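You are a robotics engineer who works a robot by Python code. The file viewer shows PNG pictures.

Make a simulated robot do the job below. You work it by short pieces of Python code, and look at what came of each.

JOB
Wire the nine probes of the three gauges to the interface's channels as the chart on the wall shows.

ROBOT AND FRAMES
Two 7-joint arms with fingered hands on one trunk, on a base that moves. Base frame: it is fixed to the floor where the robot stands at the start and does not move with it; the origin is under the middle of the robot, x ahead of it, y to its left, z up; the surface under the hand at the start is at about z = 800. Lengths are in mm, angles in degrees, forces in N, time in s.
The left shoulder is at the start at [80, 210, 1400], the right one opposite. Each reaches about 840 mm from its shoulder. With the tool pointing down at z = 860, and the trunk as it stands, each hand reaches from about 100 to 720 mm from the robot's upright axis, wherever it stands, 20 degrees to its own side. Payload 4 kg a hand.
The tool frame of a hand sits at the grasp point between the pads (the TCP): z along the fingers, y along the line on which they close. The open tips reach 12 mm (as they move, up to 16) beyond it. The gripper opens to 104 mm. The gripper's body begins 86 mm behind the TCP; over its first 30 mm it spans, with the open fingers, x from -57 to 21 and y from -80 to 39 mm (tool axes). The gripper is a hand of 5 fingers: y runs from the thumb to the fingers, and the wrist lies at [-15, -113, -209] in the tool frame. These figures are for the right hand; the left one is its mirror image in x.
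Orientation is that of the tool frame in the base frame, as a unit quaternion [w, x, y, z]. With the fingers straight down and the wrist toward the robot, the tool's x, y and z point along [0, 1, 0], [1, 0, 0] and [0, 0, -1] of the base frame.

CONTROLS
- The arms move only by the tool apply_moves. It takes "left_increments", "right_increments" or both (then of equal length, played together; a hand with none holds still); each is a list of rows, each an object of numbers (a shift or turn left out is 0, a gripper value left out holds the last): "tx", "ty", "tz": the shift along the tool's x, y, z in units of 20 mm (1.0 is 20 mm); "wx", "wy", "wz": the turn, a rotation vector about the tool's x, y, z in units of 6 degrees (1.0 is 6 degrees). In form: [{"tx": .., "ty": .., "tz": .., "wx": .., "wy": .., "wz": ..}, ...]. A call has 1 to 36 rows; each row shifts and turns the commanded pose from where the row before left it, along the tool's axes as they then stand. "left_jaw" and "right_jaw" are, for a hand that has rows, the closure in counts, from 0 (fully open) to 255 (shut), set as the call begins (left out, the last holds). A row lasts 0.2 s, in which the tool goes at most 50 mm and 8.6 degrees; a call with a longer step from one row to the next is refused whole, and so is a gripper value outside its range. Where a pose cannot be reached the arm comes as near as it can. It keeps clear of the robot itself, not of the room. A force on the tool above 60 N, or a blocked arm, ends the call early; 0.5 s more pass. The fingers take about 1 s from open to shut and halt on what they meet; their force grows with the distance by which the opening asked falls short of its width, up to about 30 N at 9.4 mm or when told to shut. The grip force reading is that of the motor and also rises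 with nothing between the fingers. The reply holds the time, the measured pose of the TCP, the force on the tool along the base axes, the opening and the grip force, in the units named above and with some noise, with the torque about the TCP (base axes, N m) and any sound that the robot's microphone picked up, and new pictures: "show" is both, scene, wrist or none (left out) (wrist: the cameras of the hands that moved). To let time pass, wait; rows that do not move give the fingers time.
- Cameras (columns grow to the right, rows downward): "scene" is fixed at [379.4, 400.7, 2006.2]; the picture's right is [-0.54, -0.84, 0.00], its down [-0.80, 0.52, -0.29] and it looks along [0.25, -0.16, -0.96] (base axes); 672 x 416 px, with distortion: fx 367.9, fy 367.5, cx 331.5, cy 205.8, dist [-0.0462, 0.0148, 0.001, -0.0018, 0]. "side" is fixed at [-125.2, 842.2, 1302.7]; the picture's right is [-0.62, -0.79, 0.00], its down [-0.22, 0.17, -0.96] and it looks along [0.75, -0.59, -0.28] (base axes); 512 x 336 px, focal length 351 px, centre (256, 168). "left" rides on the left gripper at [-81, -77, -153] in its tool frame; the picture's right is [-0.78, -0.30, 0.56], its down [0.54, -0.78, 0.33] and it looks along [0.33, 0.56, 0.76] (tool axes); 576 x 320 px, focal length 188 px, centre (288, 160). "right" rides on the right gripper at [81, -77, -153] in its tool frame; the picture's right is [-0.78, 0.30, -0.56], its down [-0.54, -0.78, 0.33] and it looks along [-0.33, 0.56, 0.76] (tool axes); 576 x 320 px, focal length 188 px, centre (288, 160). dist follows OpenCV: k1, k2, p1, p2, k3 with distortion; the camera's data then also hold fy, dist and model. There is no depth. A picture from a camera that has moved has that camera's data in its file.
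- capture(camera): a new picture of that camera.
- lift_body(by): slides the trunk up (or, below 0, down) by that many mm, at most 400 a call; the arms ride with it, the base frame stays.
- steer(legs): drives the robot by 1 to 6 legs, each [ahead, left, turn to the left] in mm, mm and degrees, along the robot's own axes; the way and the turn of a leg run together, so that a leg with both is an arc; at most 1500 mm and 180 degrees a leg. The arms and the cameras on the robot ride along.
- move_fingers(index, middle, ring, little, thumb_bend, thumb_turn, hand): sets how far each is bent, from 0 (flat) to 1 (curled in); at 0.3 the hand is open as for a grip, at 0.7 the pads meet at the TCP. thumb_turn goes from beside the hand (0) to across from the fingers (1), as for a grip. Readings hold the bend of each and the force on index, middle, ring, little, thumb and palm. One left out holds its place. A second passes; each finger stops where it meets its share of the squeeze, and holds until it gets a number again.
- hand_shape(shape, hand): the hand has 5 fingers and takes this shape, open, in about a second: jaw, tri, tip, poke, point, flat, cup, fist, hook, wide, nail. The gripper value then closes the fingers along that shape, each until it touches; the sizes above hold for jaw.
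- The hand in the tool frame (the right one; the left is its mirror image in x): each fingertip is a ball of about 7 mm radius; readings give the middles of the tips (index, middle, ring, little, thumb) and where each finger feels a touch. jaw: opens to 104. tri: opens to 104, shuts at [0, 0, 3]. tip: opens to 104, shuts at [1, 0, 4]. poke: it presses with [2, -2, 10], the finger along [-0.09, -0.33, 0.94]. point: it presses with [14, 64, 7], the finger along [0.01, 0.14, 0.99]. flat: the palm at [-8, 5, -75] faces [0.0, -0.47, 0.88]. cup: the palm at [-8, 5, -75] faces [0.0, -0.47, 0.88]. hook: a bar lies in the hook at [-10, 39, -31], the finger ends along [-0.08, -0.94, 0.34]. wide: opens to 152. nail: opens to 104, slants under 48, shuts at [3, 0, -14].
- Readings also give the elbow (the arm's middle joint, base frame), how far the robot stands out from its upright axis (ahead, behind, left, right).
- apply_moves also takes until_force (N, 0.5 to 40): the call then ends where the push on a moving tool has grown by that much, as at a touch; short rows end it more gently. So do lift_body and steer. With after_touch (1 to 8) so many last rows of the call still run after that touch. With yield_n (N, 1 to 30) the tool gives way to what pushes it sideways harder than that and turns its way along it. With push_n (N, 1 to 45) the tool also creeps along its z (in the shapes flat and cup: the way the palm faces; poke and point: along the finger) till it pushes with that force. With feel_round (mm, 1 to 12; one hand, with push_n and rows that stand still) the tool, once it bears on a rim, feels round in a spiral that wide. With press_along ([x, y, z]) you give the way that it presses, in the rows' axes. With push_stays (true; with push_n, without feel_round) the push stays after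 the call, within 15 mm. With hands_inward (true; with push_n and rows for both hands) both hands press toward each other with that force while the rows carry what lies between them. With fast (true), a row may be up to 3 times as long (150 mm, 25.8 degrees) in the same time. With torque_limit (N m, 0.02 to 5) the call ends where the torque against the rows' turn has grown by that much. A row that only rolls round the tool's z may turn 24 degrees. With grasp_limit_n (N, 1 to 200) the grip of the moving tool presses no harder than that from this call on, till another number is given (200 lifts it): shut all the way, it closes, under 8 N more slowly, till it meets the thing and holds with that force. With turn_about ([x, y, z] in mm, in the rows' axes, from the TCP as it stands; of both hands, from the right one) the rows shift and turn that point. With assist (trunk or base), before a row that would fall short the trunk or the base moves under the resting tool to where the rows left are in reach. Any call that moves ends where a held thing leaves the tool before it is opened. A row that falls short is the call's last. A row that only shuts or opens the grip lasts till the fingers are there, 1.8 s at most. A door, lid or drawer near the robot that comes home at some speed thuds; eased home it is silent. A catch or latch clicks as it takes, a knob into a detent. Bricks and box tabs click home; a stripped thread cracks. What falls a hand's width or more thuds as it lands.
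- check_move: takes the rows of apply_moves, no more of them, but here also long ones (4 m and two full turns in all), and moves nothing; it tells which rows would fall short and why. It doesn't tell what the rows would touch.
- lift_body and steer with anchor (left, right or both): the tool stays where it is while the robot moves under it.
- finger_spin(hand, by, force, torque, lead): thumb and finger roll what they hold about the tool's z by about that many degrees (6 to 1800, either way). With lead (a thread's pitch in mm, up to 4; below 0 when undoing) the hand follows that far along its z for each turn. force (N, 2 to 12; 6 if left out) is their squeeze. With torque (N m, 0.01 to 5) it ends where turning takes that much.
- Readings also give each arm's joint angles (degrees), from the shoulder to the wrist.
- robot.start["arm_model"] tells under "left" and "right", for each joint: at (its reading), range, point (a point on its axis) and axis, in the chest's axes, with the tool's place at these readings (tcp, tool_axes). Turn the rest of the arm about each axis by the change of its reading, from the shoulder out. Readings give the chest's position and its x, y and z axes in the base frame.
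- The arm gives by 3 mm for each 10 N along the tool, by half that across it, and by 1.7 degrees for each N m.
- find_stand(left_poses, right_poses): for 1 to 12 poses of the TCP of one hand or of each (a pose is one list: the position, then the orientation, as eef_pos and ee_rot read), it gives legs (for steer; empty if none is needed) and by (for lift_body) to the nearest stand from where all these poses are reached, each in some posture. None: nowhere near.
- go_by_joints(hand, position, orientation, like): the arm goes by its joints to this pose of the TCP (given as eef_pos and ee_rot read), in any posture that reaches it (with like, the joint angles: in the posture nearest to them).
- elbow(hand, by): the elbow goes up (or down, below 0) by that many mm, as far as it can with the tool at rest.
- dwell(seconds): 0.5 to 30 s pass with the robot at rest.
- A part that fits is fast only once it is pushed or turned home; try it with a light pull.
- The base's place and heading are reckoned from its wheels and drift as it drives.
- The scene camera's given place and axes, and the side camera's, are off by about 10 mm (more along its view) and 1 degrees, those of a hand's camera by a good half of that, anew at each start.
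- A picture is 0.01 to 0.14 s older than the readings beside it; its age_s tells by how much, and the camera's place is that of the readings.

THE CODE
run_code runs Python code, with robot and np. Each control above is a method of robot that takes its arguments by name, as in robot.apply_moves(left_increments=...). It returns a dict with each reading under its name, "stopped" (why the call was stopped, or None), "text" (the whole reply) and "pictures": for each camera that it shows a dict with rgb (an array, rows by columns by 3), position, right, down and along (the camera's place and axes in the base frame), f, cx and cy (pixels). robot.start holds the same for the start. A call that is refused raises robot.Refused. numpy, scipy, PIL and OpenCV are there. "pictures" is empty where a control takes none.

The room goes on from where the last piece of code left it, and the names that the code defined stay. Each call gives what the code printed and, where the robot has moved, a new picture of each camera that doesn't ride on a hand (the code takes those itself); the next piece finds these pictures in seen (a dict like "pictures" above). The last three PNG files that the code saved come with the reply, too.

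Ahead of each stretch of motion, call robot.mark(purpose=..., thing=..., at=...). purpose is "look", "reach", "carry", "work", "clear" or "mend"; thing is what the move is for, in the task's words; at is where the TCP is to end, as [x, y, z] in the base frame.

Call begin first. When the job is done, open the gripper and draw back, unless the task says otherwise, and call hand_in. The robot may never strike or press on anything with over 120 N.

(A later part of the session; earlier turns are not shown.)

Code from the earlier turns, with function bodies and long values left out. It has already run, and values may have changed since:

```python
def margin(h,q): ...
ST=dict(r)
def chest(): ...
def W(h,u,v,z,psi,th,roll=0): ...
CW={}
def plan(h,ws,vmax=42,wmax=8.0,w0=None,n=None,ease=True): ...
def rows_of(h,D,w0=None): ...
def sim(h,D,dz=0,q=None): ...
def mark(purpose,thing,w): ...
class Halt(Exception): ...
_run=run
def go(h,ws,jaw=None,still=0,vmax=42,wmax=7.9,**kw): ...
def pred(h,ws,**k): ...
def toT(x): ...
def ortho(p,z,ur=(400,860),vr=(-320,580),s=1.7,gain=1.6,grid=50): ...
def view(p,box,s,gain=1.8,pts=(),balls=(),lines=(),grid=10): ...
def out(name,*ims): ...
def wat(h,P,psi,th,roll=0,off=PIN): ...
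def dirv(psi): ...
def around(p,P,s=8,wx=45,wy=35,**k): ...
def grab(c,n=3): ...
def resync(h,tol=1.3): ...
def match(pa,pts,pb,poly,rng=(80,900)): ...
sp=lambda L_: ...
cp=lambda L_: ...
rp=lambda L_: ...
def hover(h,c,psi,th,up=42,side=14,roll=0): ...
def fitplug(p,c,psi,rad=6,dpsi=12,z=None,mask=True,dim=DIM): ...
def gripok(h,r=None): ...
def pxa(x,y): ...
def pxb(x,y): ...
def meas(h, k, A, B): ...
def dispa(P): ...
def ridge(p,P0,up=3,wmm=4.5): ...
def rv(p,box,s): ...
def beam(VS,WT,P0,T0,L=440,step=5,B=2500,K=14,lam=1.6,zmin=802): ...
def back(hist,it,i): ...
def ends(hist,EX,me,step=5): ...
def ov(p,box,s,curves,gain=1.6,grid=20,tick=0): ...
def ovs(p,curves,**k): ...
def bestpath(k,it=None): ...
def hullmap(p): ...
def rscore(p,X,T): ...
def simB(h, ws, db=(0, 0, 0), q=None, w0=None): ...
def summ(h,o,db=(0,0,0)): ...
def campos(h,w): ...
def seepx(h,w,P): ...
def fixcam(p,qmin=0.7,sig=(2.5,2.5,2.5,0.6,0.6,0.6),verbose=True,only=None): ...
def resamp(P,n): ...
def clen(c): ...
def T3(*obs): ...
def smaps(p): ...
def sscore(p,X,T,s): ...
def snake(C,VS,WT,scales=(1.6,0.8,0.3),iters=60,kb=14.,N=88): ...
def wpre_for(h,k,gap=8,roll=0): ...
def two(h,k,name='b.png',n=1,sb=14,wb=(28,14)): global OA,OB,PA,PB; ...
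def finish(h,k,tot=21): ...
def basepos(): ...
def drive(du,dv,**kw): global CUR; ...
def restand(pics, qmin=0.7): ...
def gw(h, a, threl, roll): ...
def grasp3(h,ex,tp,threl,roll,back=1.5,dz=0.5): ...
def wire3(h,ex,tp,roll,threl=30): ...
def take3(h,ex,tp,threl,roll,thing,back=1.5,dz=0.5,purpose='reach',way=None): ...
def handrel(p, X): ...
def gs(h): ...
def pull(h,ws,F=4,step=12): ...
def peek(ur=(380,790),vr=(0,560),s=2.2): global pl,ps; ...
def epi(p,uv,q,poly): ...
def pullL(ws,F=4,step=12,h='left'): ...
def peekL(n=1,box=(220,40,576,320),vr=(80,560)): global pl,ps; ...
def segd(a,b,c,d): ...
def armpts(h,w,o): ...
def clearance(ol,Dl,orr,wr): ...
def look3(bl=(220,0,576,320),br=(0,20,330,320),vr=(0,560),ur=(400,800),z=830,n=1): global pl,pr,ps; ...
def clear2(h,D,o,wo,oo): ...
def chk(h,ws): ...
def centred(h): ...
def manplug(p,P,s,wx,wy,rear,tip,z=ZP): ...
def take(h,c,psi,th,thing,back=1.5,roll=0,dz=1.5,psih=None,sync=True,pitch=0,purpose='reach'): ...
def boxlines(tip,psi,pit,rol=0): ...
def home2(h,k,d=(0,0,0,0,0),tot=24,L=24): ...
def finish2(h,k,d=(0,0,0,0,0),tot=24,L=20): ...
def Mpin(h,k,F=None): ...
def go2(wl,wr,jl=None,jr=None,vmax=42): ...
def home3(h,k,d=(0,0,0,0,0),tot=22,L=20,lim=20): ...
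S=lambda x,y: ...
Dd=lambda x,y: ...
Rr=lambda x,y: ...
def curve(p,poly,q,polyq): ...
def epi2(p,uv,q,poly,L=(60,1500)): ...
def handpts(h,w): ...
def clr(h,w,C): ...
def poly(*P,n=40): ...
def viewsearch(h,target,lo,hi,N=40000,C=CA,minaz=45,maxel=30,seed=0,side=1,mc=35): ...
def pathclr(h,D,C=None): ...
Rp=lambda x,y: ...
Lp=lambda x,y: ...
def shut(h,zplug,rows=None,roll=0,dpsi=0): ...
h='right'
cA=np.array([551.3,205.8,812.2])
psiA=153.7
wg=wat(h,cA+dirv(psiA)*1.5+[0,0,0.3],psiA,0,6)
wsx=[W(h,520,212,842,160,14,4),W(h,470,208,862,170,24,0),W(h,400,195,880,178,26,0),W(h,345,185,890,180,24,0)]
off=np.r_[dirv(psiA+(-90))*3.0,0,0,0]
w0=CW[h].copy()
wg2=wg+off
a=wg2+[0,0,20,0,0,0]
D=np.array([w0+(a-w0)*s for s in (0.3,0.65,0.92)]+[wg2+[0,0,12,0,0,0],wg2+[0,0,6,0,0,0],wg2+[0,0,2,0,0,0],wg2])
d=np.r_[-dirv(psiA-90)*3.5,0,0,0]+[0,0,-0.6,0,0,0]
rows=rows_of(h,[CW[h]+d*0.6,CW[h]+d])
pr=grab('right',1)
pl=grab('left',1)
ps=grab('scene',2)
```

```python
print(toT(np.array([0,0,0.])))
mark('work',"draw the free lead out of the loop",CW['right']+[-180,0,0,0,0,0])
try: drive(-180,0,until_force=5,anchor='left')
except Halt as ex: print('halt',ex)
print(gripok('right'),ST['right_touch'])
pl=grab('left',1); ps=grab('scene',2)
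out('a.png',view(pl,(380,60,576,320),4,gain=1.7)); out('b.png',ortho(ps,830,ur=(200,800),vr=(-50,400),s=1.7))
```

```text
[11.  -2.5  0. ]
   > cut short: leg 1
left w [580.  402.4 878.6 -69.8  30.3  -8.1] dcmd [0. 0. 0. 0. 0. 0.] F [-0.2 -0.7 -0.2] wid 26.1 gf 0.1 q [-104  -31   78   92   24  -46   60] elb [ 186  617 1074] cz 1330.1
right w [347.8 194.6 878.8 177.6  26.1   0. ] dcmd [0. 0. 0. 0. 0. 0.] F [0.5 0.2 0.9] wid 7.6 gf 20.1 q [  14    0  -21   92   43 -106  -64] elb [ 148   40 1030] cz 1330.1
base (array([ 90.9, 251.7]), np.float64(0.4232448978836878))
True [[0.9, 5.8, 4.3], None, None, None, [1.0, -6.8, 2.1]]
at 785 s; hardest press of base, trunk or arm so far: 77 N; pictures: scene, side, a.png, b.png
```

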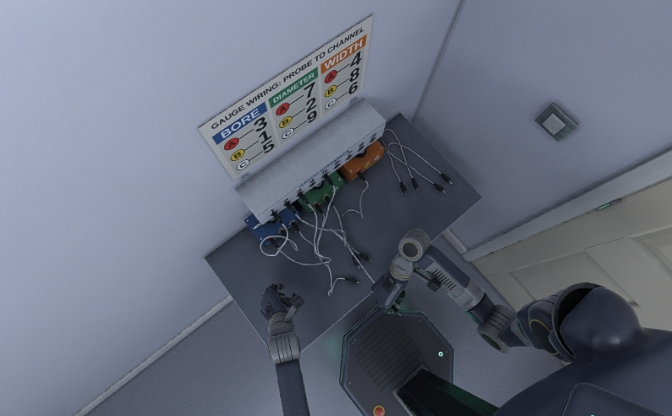

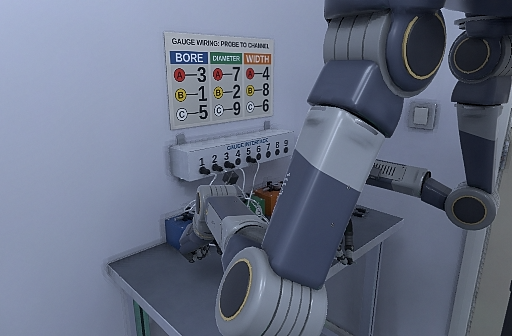

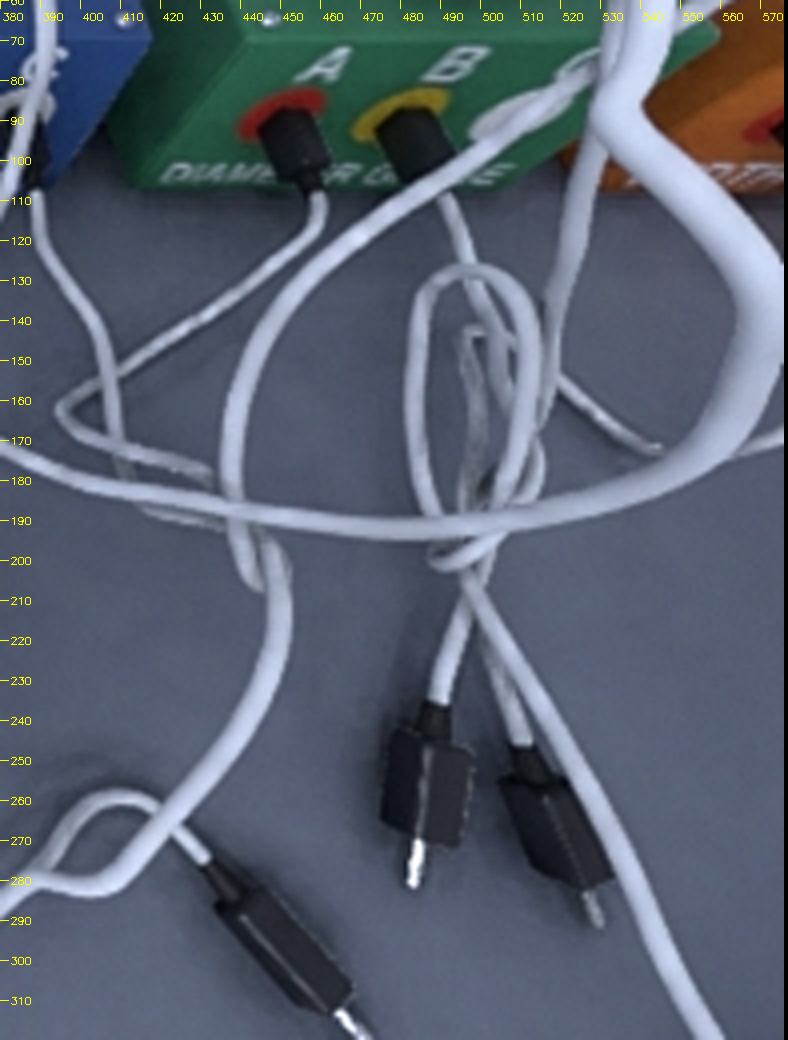

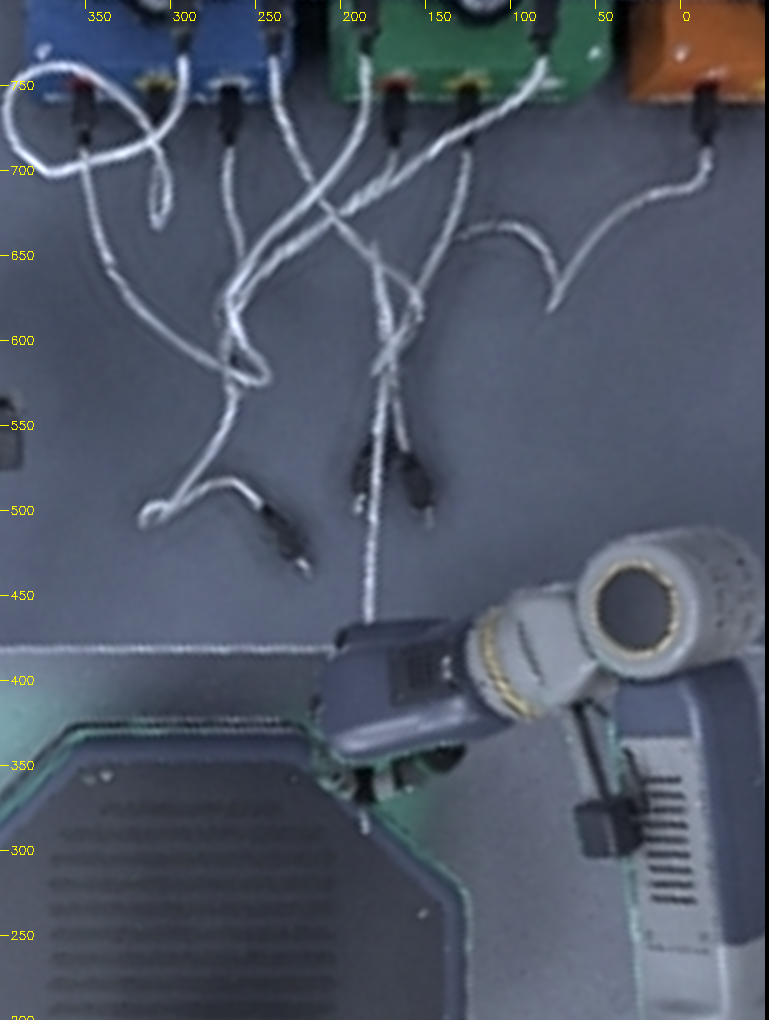

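```python
try: drive(-135,0,until_force=5)
except Halt as ex: print('halt',ex)
print(gripok('right'),ST['right_touch'])
pl=grab('left',1); ps=grab('scene',2)
out('a.png',around(pl,np.array([570,180,830]),6,100,80,gain=1.7)); out('b.png',ortho(ps,830,ur=(200,800),vr=(-50,400),s=1.7))
```

```text
left w [446.  403.6 880.2 -69.7  30.4  -8. ] dcmd [0. 0. 0. 0. 0. 0.] F [-0.2  0.4  0. ] wid 26.1 gf 0.0 q [-104  -31   78   92   24  -46   60] elb [  55  619 1074] cz 1329.5
right w [214.4 195.9 879.4 177.8  26.1   0.1] dcmd [0. 0. 0. 0. 0. 0.] F [ 0.3 -0.6 -0.8] wid 7.6 gf 19.9 q [  14    0  -21   92   43 -106  -64] elb [  17   37 1028] cz 1329.5
base (array([-44.2, 251.7]), np.float64(0.5232448978836874))
True [[1.1, 5.6, 3.9], None, None, None, [1.5, -7.6, 2.2]]
at 788 s; hardest press of base, trunk or arm so far: 77 N; pictures: scene, side, a.png, b.png
```

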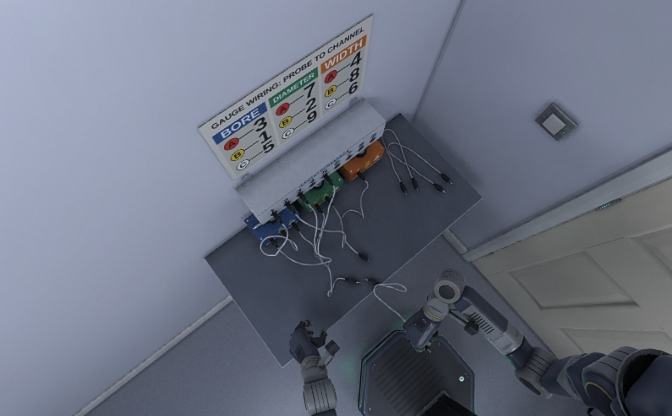

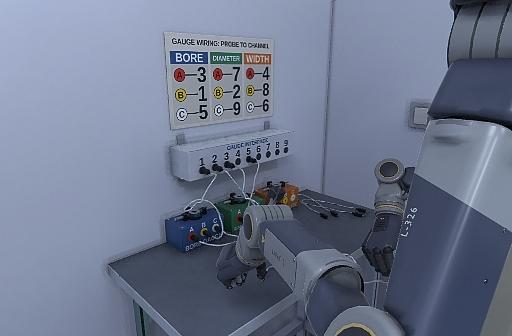

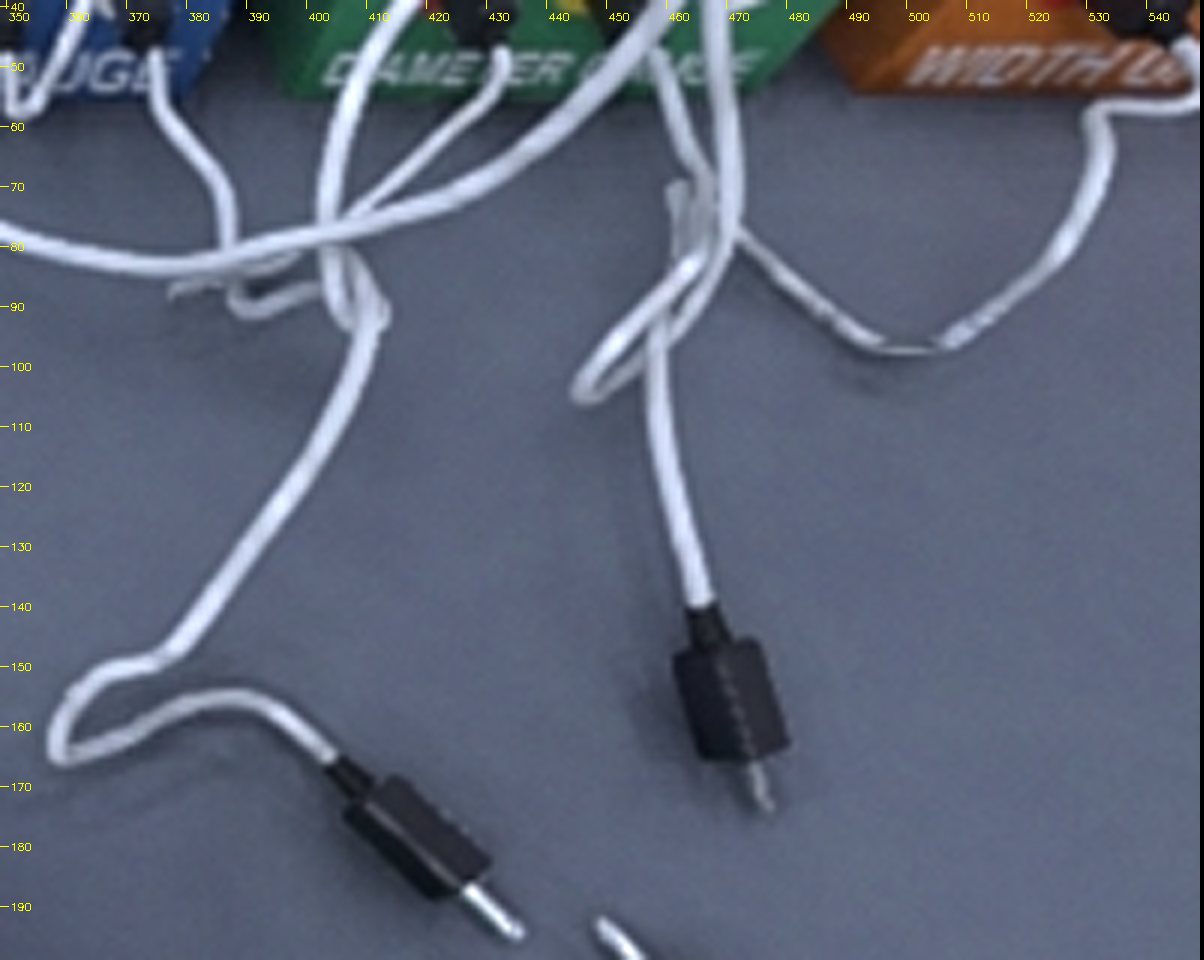

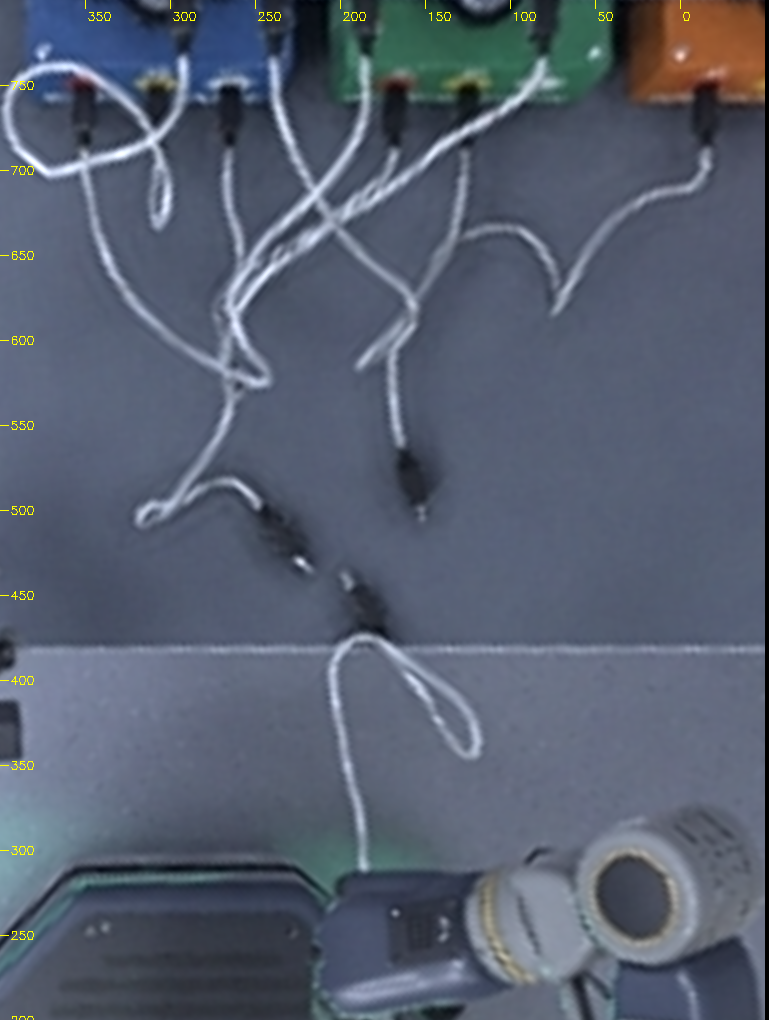

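```python
def reach(h,w,b,dz=0,q0=None):
    db=np.r_[np.array(b)-basepos()[0],0]; ww=w.copy(); ww[:3]-=db
    q0=np.array([20,15,-20,80,40,-85,-40.]) if h=='right' else np.array([-20,15,20,80,-40,-85,40.])
    ch,Rc=chest(); ch=ch+[0,0,dz]; q=q0
    wn=W(h,*(np.r_[basepos()[0],0]+[400,-100 if h=='right' else 100,950]),90 if h=='right' else -90,15,0)
    o=sim(h,plan(h,[ww],w0=wn,n=10),dz=dz,q=q0); return 'e%.0f m%.0f elb%s'%(o[-1][1],margin(h,o[-1][0]).min(),np.round(o[-1][2]+db).astype(int).tolist())
K=[('DC','right',W('right',737,86,847,0,32,25)),('WC','right',W('right',737,-94,847,0,32,10)),('I6','right',W('right',737,84,1035,0,14,12)),('I9','right',W('right',737,-48,1035,0,14,12)),
   ('R1a','right',W('right',616,-109,813,159,32,0)),('R2a','right',W('right',541,-205,813,191,32,0)),('I7','left',W('left',737,40,1035,0,14,-12)),('I4','left',W('left',737,172,1035,0,14,-12)),
   ('Q2','left',W('left',486,231,813,-145,14,0)),('M2a','left',W('left',520,158,813,-170,14,0)),('viewDC','left',W('left',577,403,880,-70,30,-8))]
for b,dz in [((150,50),0),((150,50),-50),((150,0),-50),((150,90),-50)]:
    print(b,dz)
    for n,h_,w in K: print('   ',n,reach(h_,w,b,dz))
```

```text
(150, 50) 0
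    DC e0 m17 elb[389, -79, 1087]
    WC e0 m33 elb[351, -156, 1054]
    I6 e0 m8 elb[445, -25, 1169]
    I9 e0 m4 elb[432, -97, 1116]
    R1a e0 m18 elb[417, -224, 1101]
    R2a e0 m12 elb[414, -249, 1107]
    I7 e0 m14 elb[402, 73, 1169]
    I4 e0 m15 elb[399, 117, 1128]
    Q2 e0 m29 elb[192, 260, 1031]
    M2a e0 m21 elb[268, 236, 1033]
    viewDC e0 m35 elb[274, 245, 1033]
(150, 50) -50
    DC e0 m22 elb[385, -77, 1035]
    WC e0 m33 elb[349, -151, 1003]
    I6 e0 m6 elb[431, 14, 1140]
    I9 e0 m4 elb[425, -30, 1091]
    R1a e0 m21 elb[396, -238, 1040]
    R2a e0 m4 elb[392, -277, 1053]
    I7 e0 m12 elb[402, 52, 1148]
    I4 e0 m13 elb[408, 89, 1109]
    Q2 e0 m21 elb[194, 257, 981]
    M2a e0 m14 elb[268, 241, 982]
    viewDC e0 m27 elb[283, 250, 984]
(150, 0) -50
    DC e0 m17 elb[398, -92, 1060]
    WC e0 m30 elb[365, -179, 1012]
    I6 e0 m9 elb[443, -25, 1176]
    I9 e0 m5 elb[423, -59, 1106]
    R1a e0 m25 elb[395, -271, 1034]
    R2a e0 m6 elb[390, -309, 1044]
    I7 e0 m12 elb[401, 14, 1130]
    I4 e0 m14 elb[417, 57, 1101]
    Q2 e0 m13 elb[227, 194, 980]
    M2a e0 m9 elb[278, 195, 984]
    viewDC e0 m23 elb[324, 222, 995]
(150, 90) -50
    DC e0 m27 elb[374, -62, 1022]
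    WC e0 m35 elb[337, -124, 998]
    I6 e0 m5 elb[425, 45, 1121]
    I9 e0 m4 elb[428, -12, 1081]
    R1a e0 m19 elb[401, -212, 1049]
    R2a e0 m4 elb[398, -252, 1066]
    I7 e0 m13 elb[408, 85, 1168]
    I4 e0 m13 elb[404, 116, 1118]
    Q2 e0 m28 elb[180, 308, 983]
    M2a e0 m18 elb[265, 279, 982]
    viewDC e0 m32 elb[246, 284, 980]
at 788 s; hardest press of base, trunk or arm so far: 77 N; pictures: none, as the robot has not moved
```

```python
h='right'
ws=[W(h,290,175,980,155,26,3),W(h,395,125,1030,115,24,6)]
pred(h,ws); chk(h,ws)
mark('carry',"free lead for DIAMETER C onto the table",W(h,590,-20,812,0,0))
go(h,ws); print(gripok(h),ST['right_touch'])
ps=grab('scene',2); out('b.png',ortho(ps,830,ur=(200,800),vr=(-150,400),s=1.7))
```

```text
pred right n 10 q [ 34.   22.1 -31.3 104.7  43.4 -97.3  -1.7] err 0.0 minmargin 5 elb [ 112.2  -22.2 1045.2] elb vmin -22 elb zmin 1029 wrist [ 351.9   -4.1 1225.8]
10 every row is in reach
right w [ 394.1  123.  1027.8  115.1   24.     5.7] dcmd [-0.9 -2.  -2.2  0.1  0.  -0.3] F [ 0.3 -0.2  0.4] wid 7.6 gf 19.9 q [  18   19  -10  106   38 -102   -7] elb [ 113   15 1040] cz 1329.5
True [[0.9, 5.8, 3.9], None, None, None, [0.8, -6.7, 1.9]]
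at 792 s; hardest press of base, trunk or arm so far: 77 N; pictures: scene, side, b.png
```

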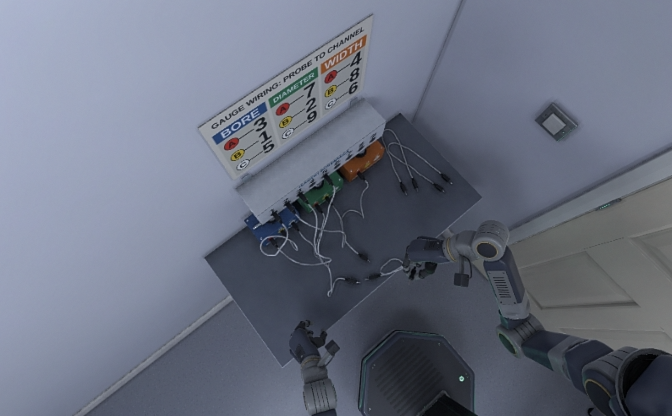

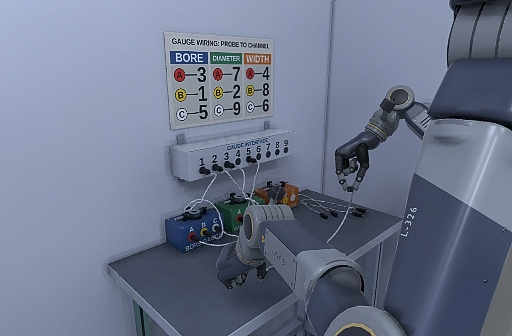

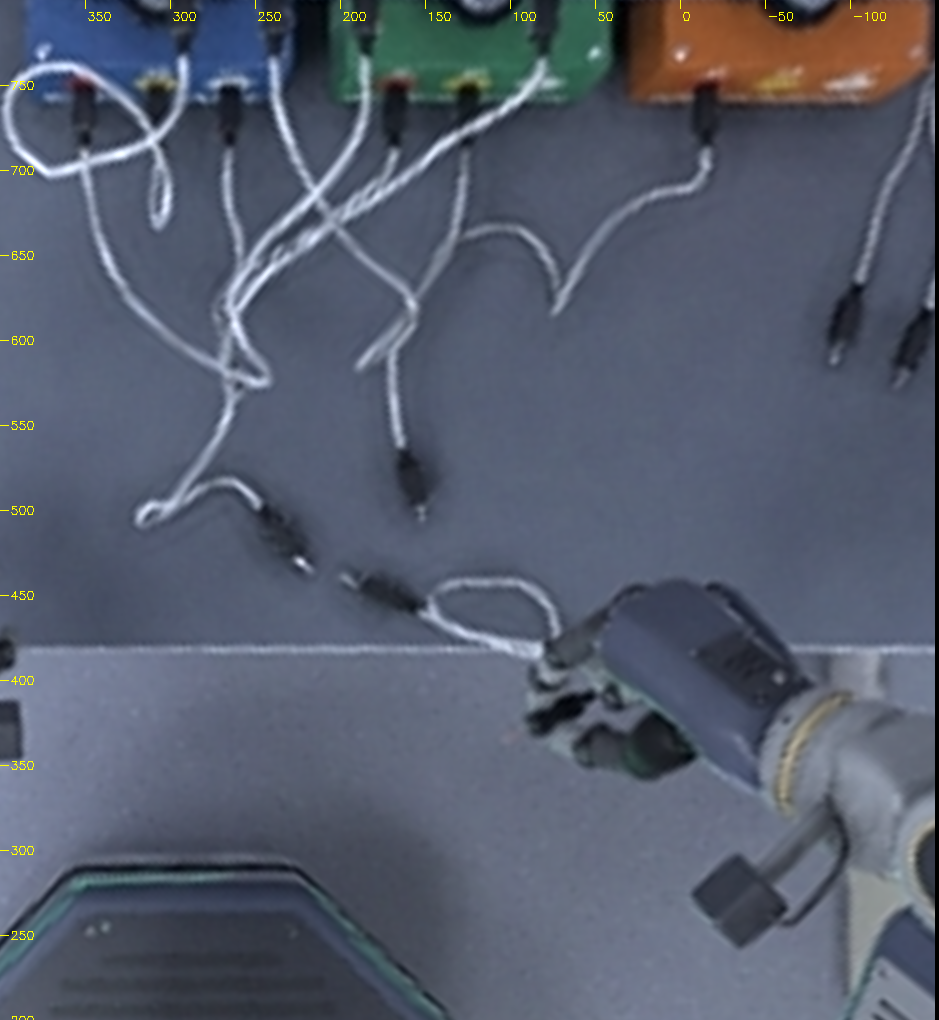

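```python
try: drive(194,-202,anchor='left')
except Halt as ex: print('halt',ex)
print(gripok('right'),ST['right_touch'])
pl=grab('left',1); pr=grab('right',1); restand([pl,pr])
ps=grab('scene',2); out('b.png',ortho(ps,830,ur=(380,800),vr=(-300,400),s=1.9)); out('a.png',view(pr,(0,0,576,320),2.5,gain=1.5))
```

```text
left w [445.8 403.4 879.8 -69.4  30.4  -8. ] dcmd [0. 0. 0. 0. 0. 0.] F [ 0.7 -0.3 -0.1] wid 26.1 gf 0.0 q [-57 -67  47 100  90 -22   0] elb [  63  488 1222] cz 1329.1
right w [ 591.1  -77.5 1028.6  115.4   24.1    5.7] dcmd [0. 0. 0. 0. 0. 0.] F [0.3 0.1 0.6] wid 7.6 gf 20.2 q [  18   19  -10  106   38 -102   -7] elb [ 309 -186 1038] cz 1329.1
base (array([150.4,  47.2]), np.float64(0.9232448978836878))
True [[1.2, 6.0, 4.1], None, None, None, [0.8, -7.4, 2.1]]
left BA(4.4 -0.6) DC(5.6 -0.5) WB(6.1 -0.4)
right I4(-0.8 3.5) I5(-0.0 3.4) I6(0.3 3.7) I7(1.1 3.8) I8(2.1 3.7) I9(2.8 3.9)
stand [ 5.9 -8.3  4.3] change [0.1 2.9 2.9] nz [array([ 0.2, -0.6, -0.1,  0.2, -0. , -0.1]), array([-0.5,  0.2,  0.1, -0. , -0.1, -0. ])]
at 798 s; hardest press of base, trunk or arm so far: 77 N; pictures: scene, side, b.png, a.png
```

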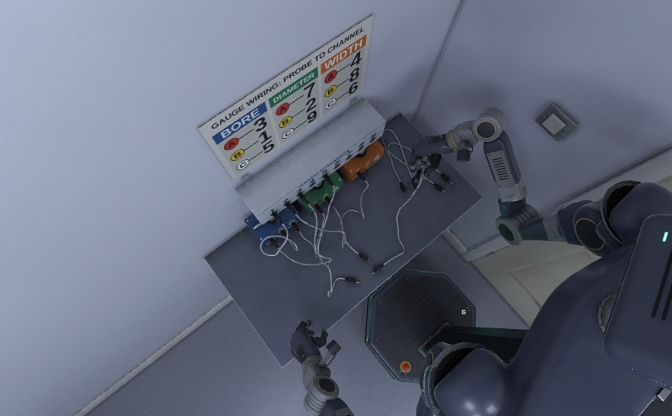

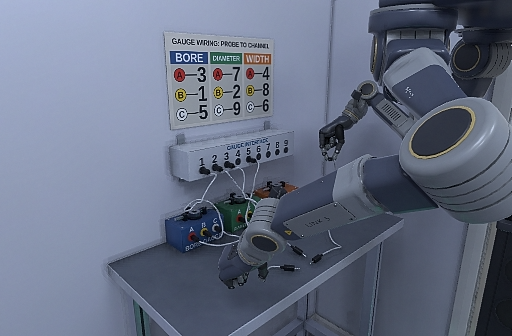

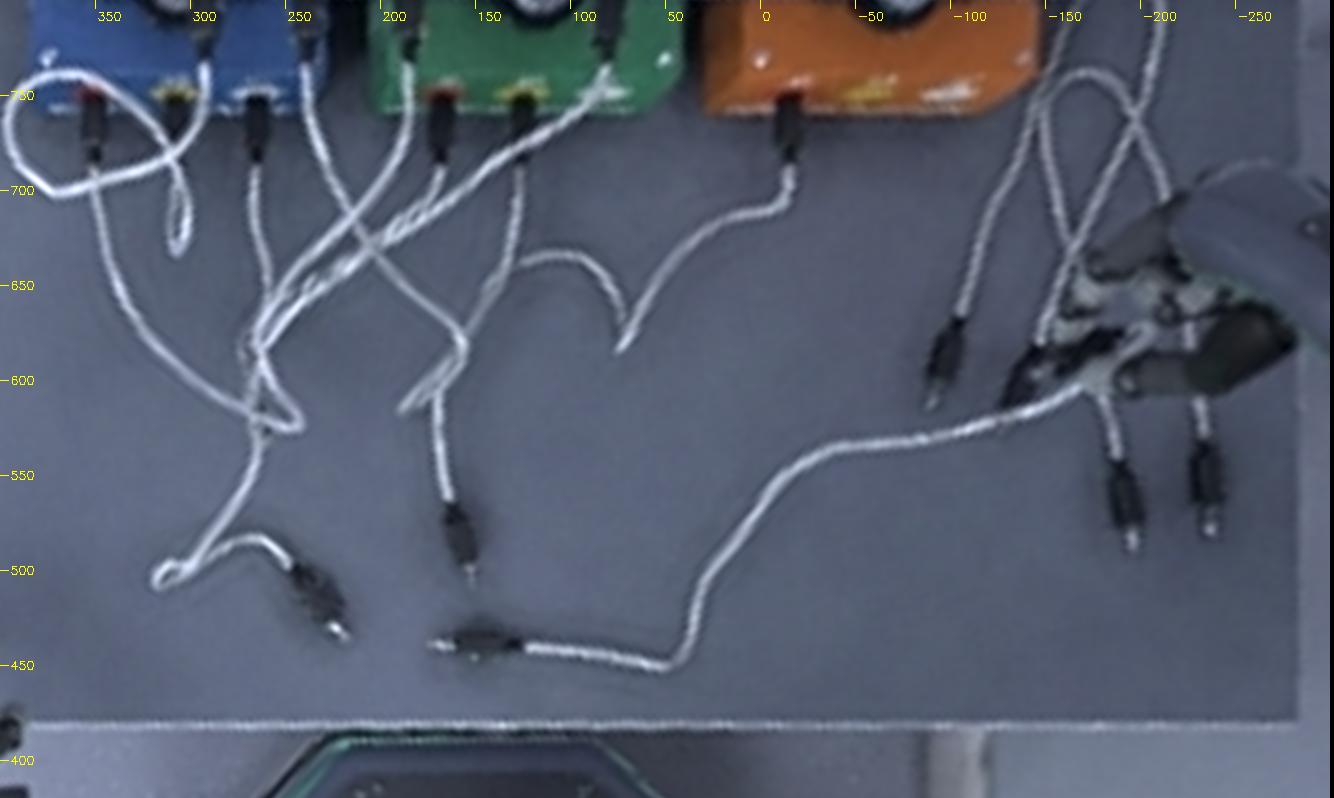

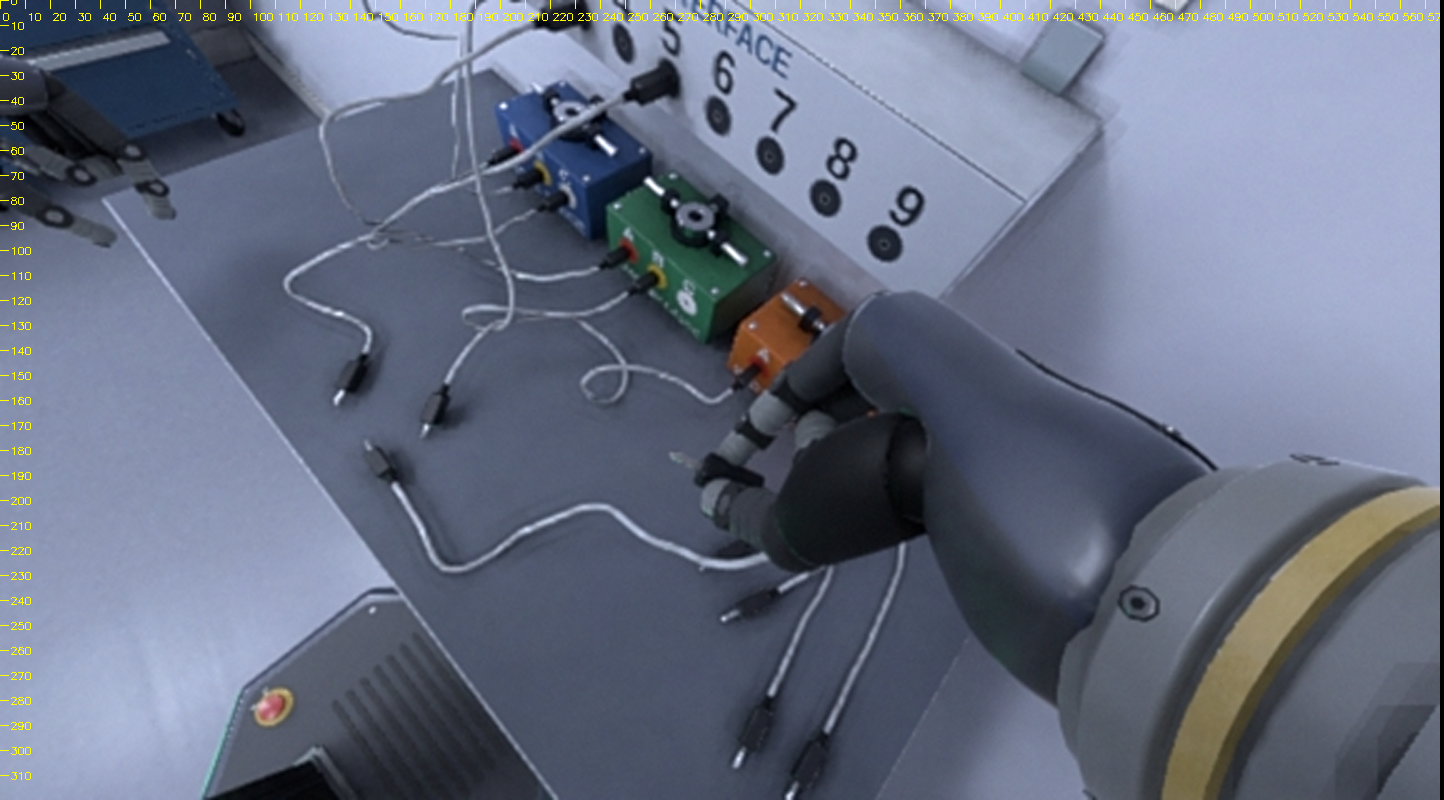

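```python
out('a.png',view(pl,(330,0,576,200),5.5,gain=1.6)); out('b.png',view(pr,(100,0,330,180),6,gain=1.5))
```

```text
at 798 s; hardest press of base, trunk or arm so far: 77 N; pictures: a.png, b.png
```

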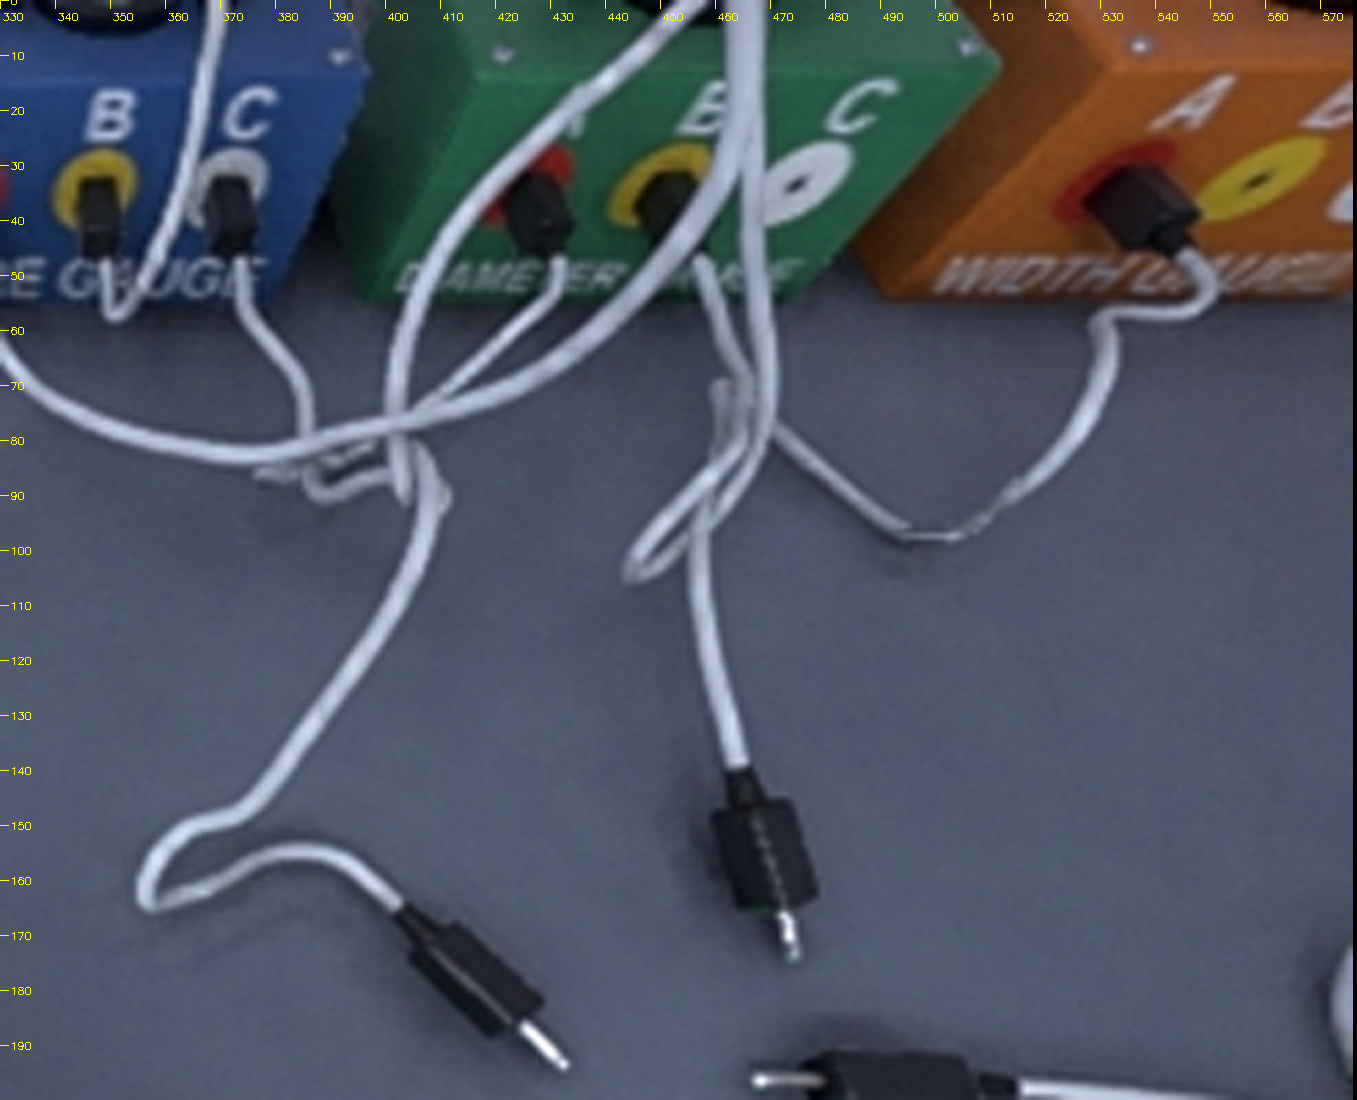

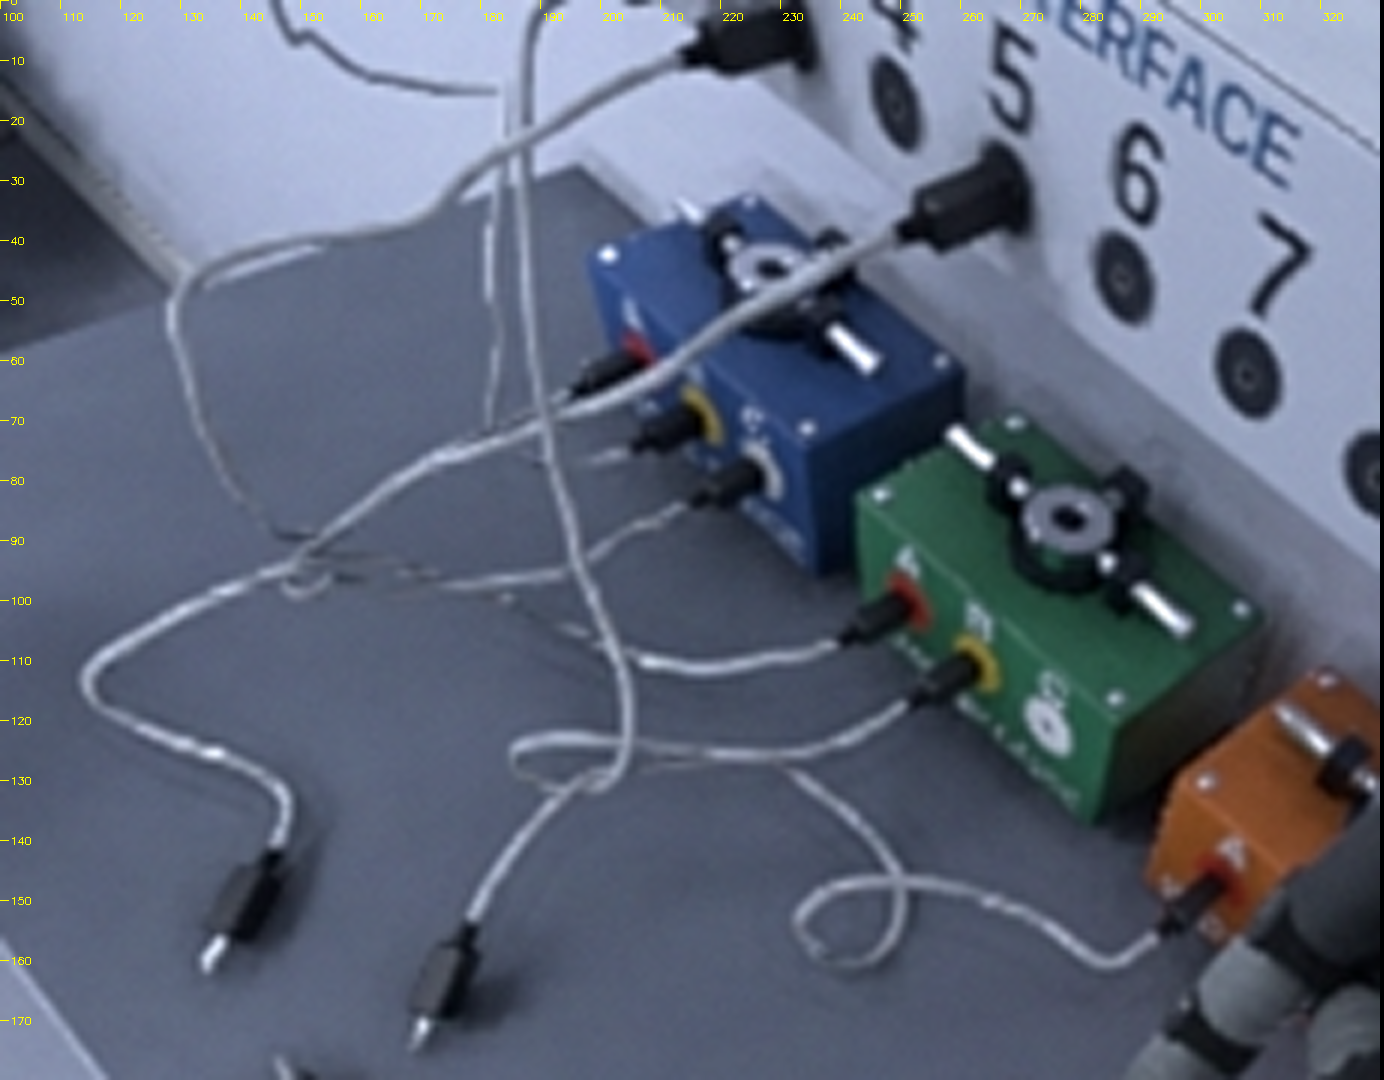

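```python
h='right'; resync(h,1.8)
PLD=grab('left',4)
wl_=wat(h,np.array([588,-25,811.3]),25,13,0)
ws=[W(h,592,-62,935,72,18,3),wl_+[0,-4,40,6,0,0],wl_+[0,0,9,0,0,0]]
pred(h,ws); mark('carry',"free lead for DIAMETER C onto the table",wl_)
go(h,ws); print(gripok(h),ST['right_touch'])
pr=grab('right',1); out('a.png',around(pr,wl_[:3],7,80,60,gain=1.8,grid=0))
```

```text
pred right n 13 q [-11.3  11.7 -35.2  75.  -32.  -88.5 117.6] err 0.0 minmargin 17 elb [ 275.7 -165.9 1032.2] elb vmin -189 elb zmin 1029 wrist [ 483.4   51.4 1024.4]
right w [586.1 -24.  824.4  25.   12.9  -0.1] dcmd [-1.1  1.3  0.5  0.  -0.1 -0.1] F [0.6 0.5 0.2] wid 7.6 gf 20.1 q [-12  11 -35  76 -32 -89 118] elb [ 274 -167 1032] cz 1329.1
True [[1.2, 5.0, 3.9], None, None, None, [1.3, -7.6, 2.0]]
at 802 s; hardest press of base, trunk or arm so far: 77 N; pictures: scene, side, a.png
```

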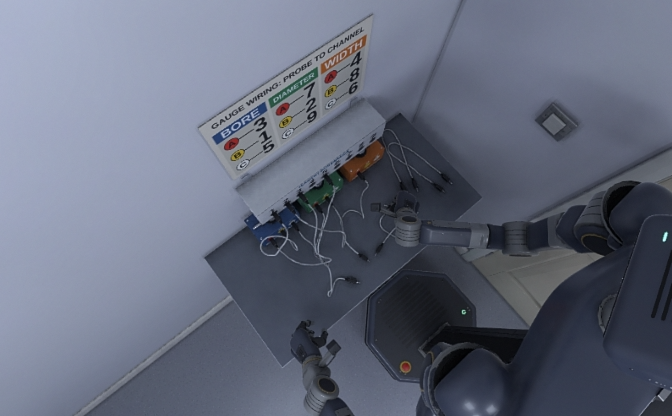

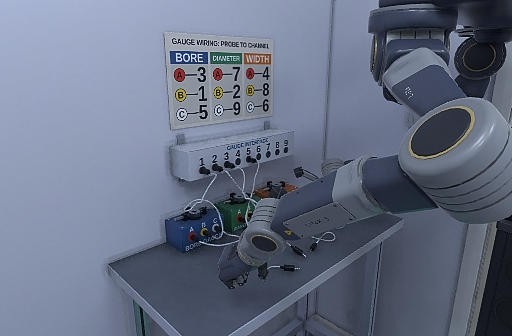

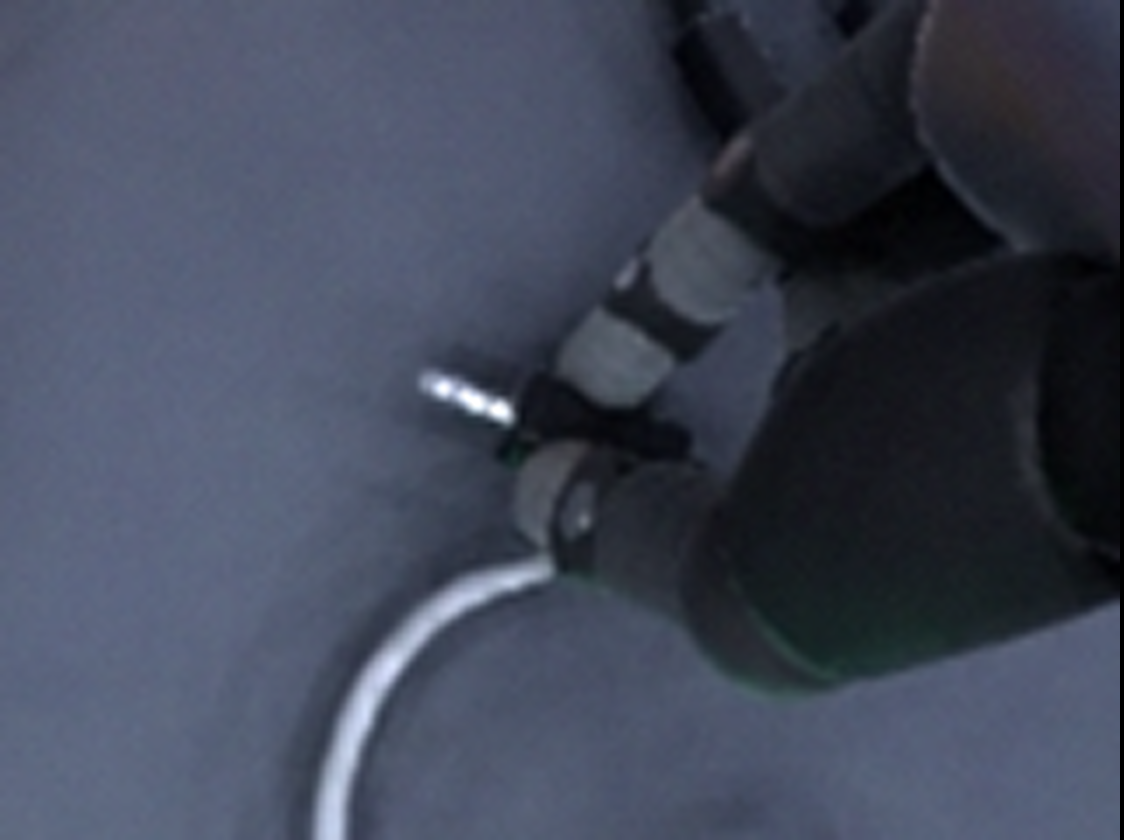

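```python
pd=grab('side',5); ps=grab('scene',4); pl=grab('left',2); pr=grab('right',2)
out('a.png',around(pd,np.array([540,0,820]),14,50,32,gain=1.6,grid=0)); out('b.png',view(pr,(150,100,450,320),4,gain=1.7)); out('c.png',ortho(ps,815,ur=(380,720),vr=(-250,250),s=2.4))
```

```text
at 802 s; hardest press of base, trunk or arm so far: 77 N; pictures: a.png, b.png, c.png
```

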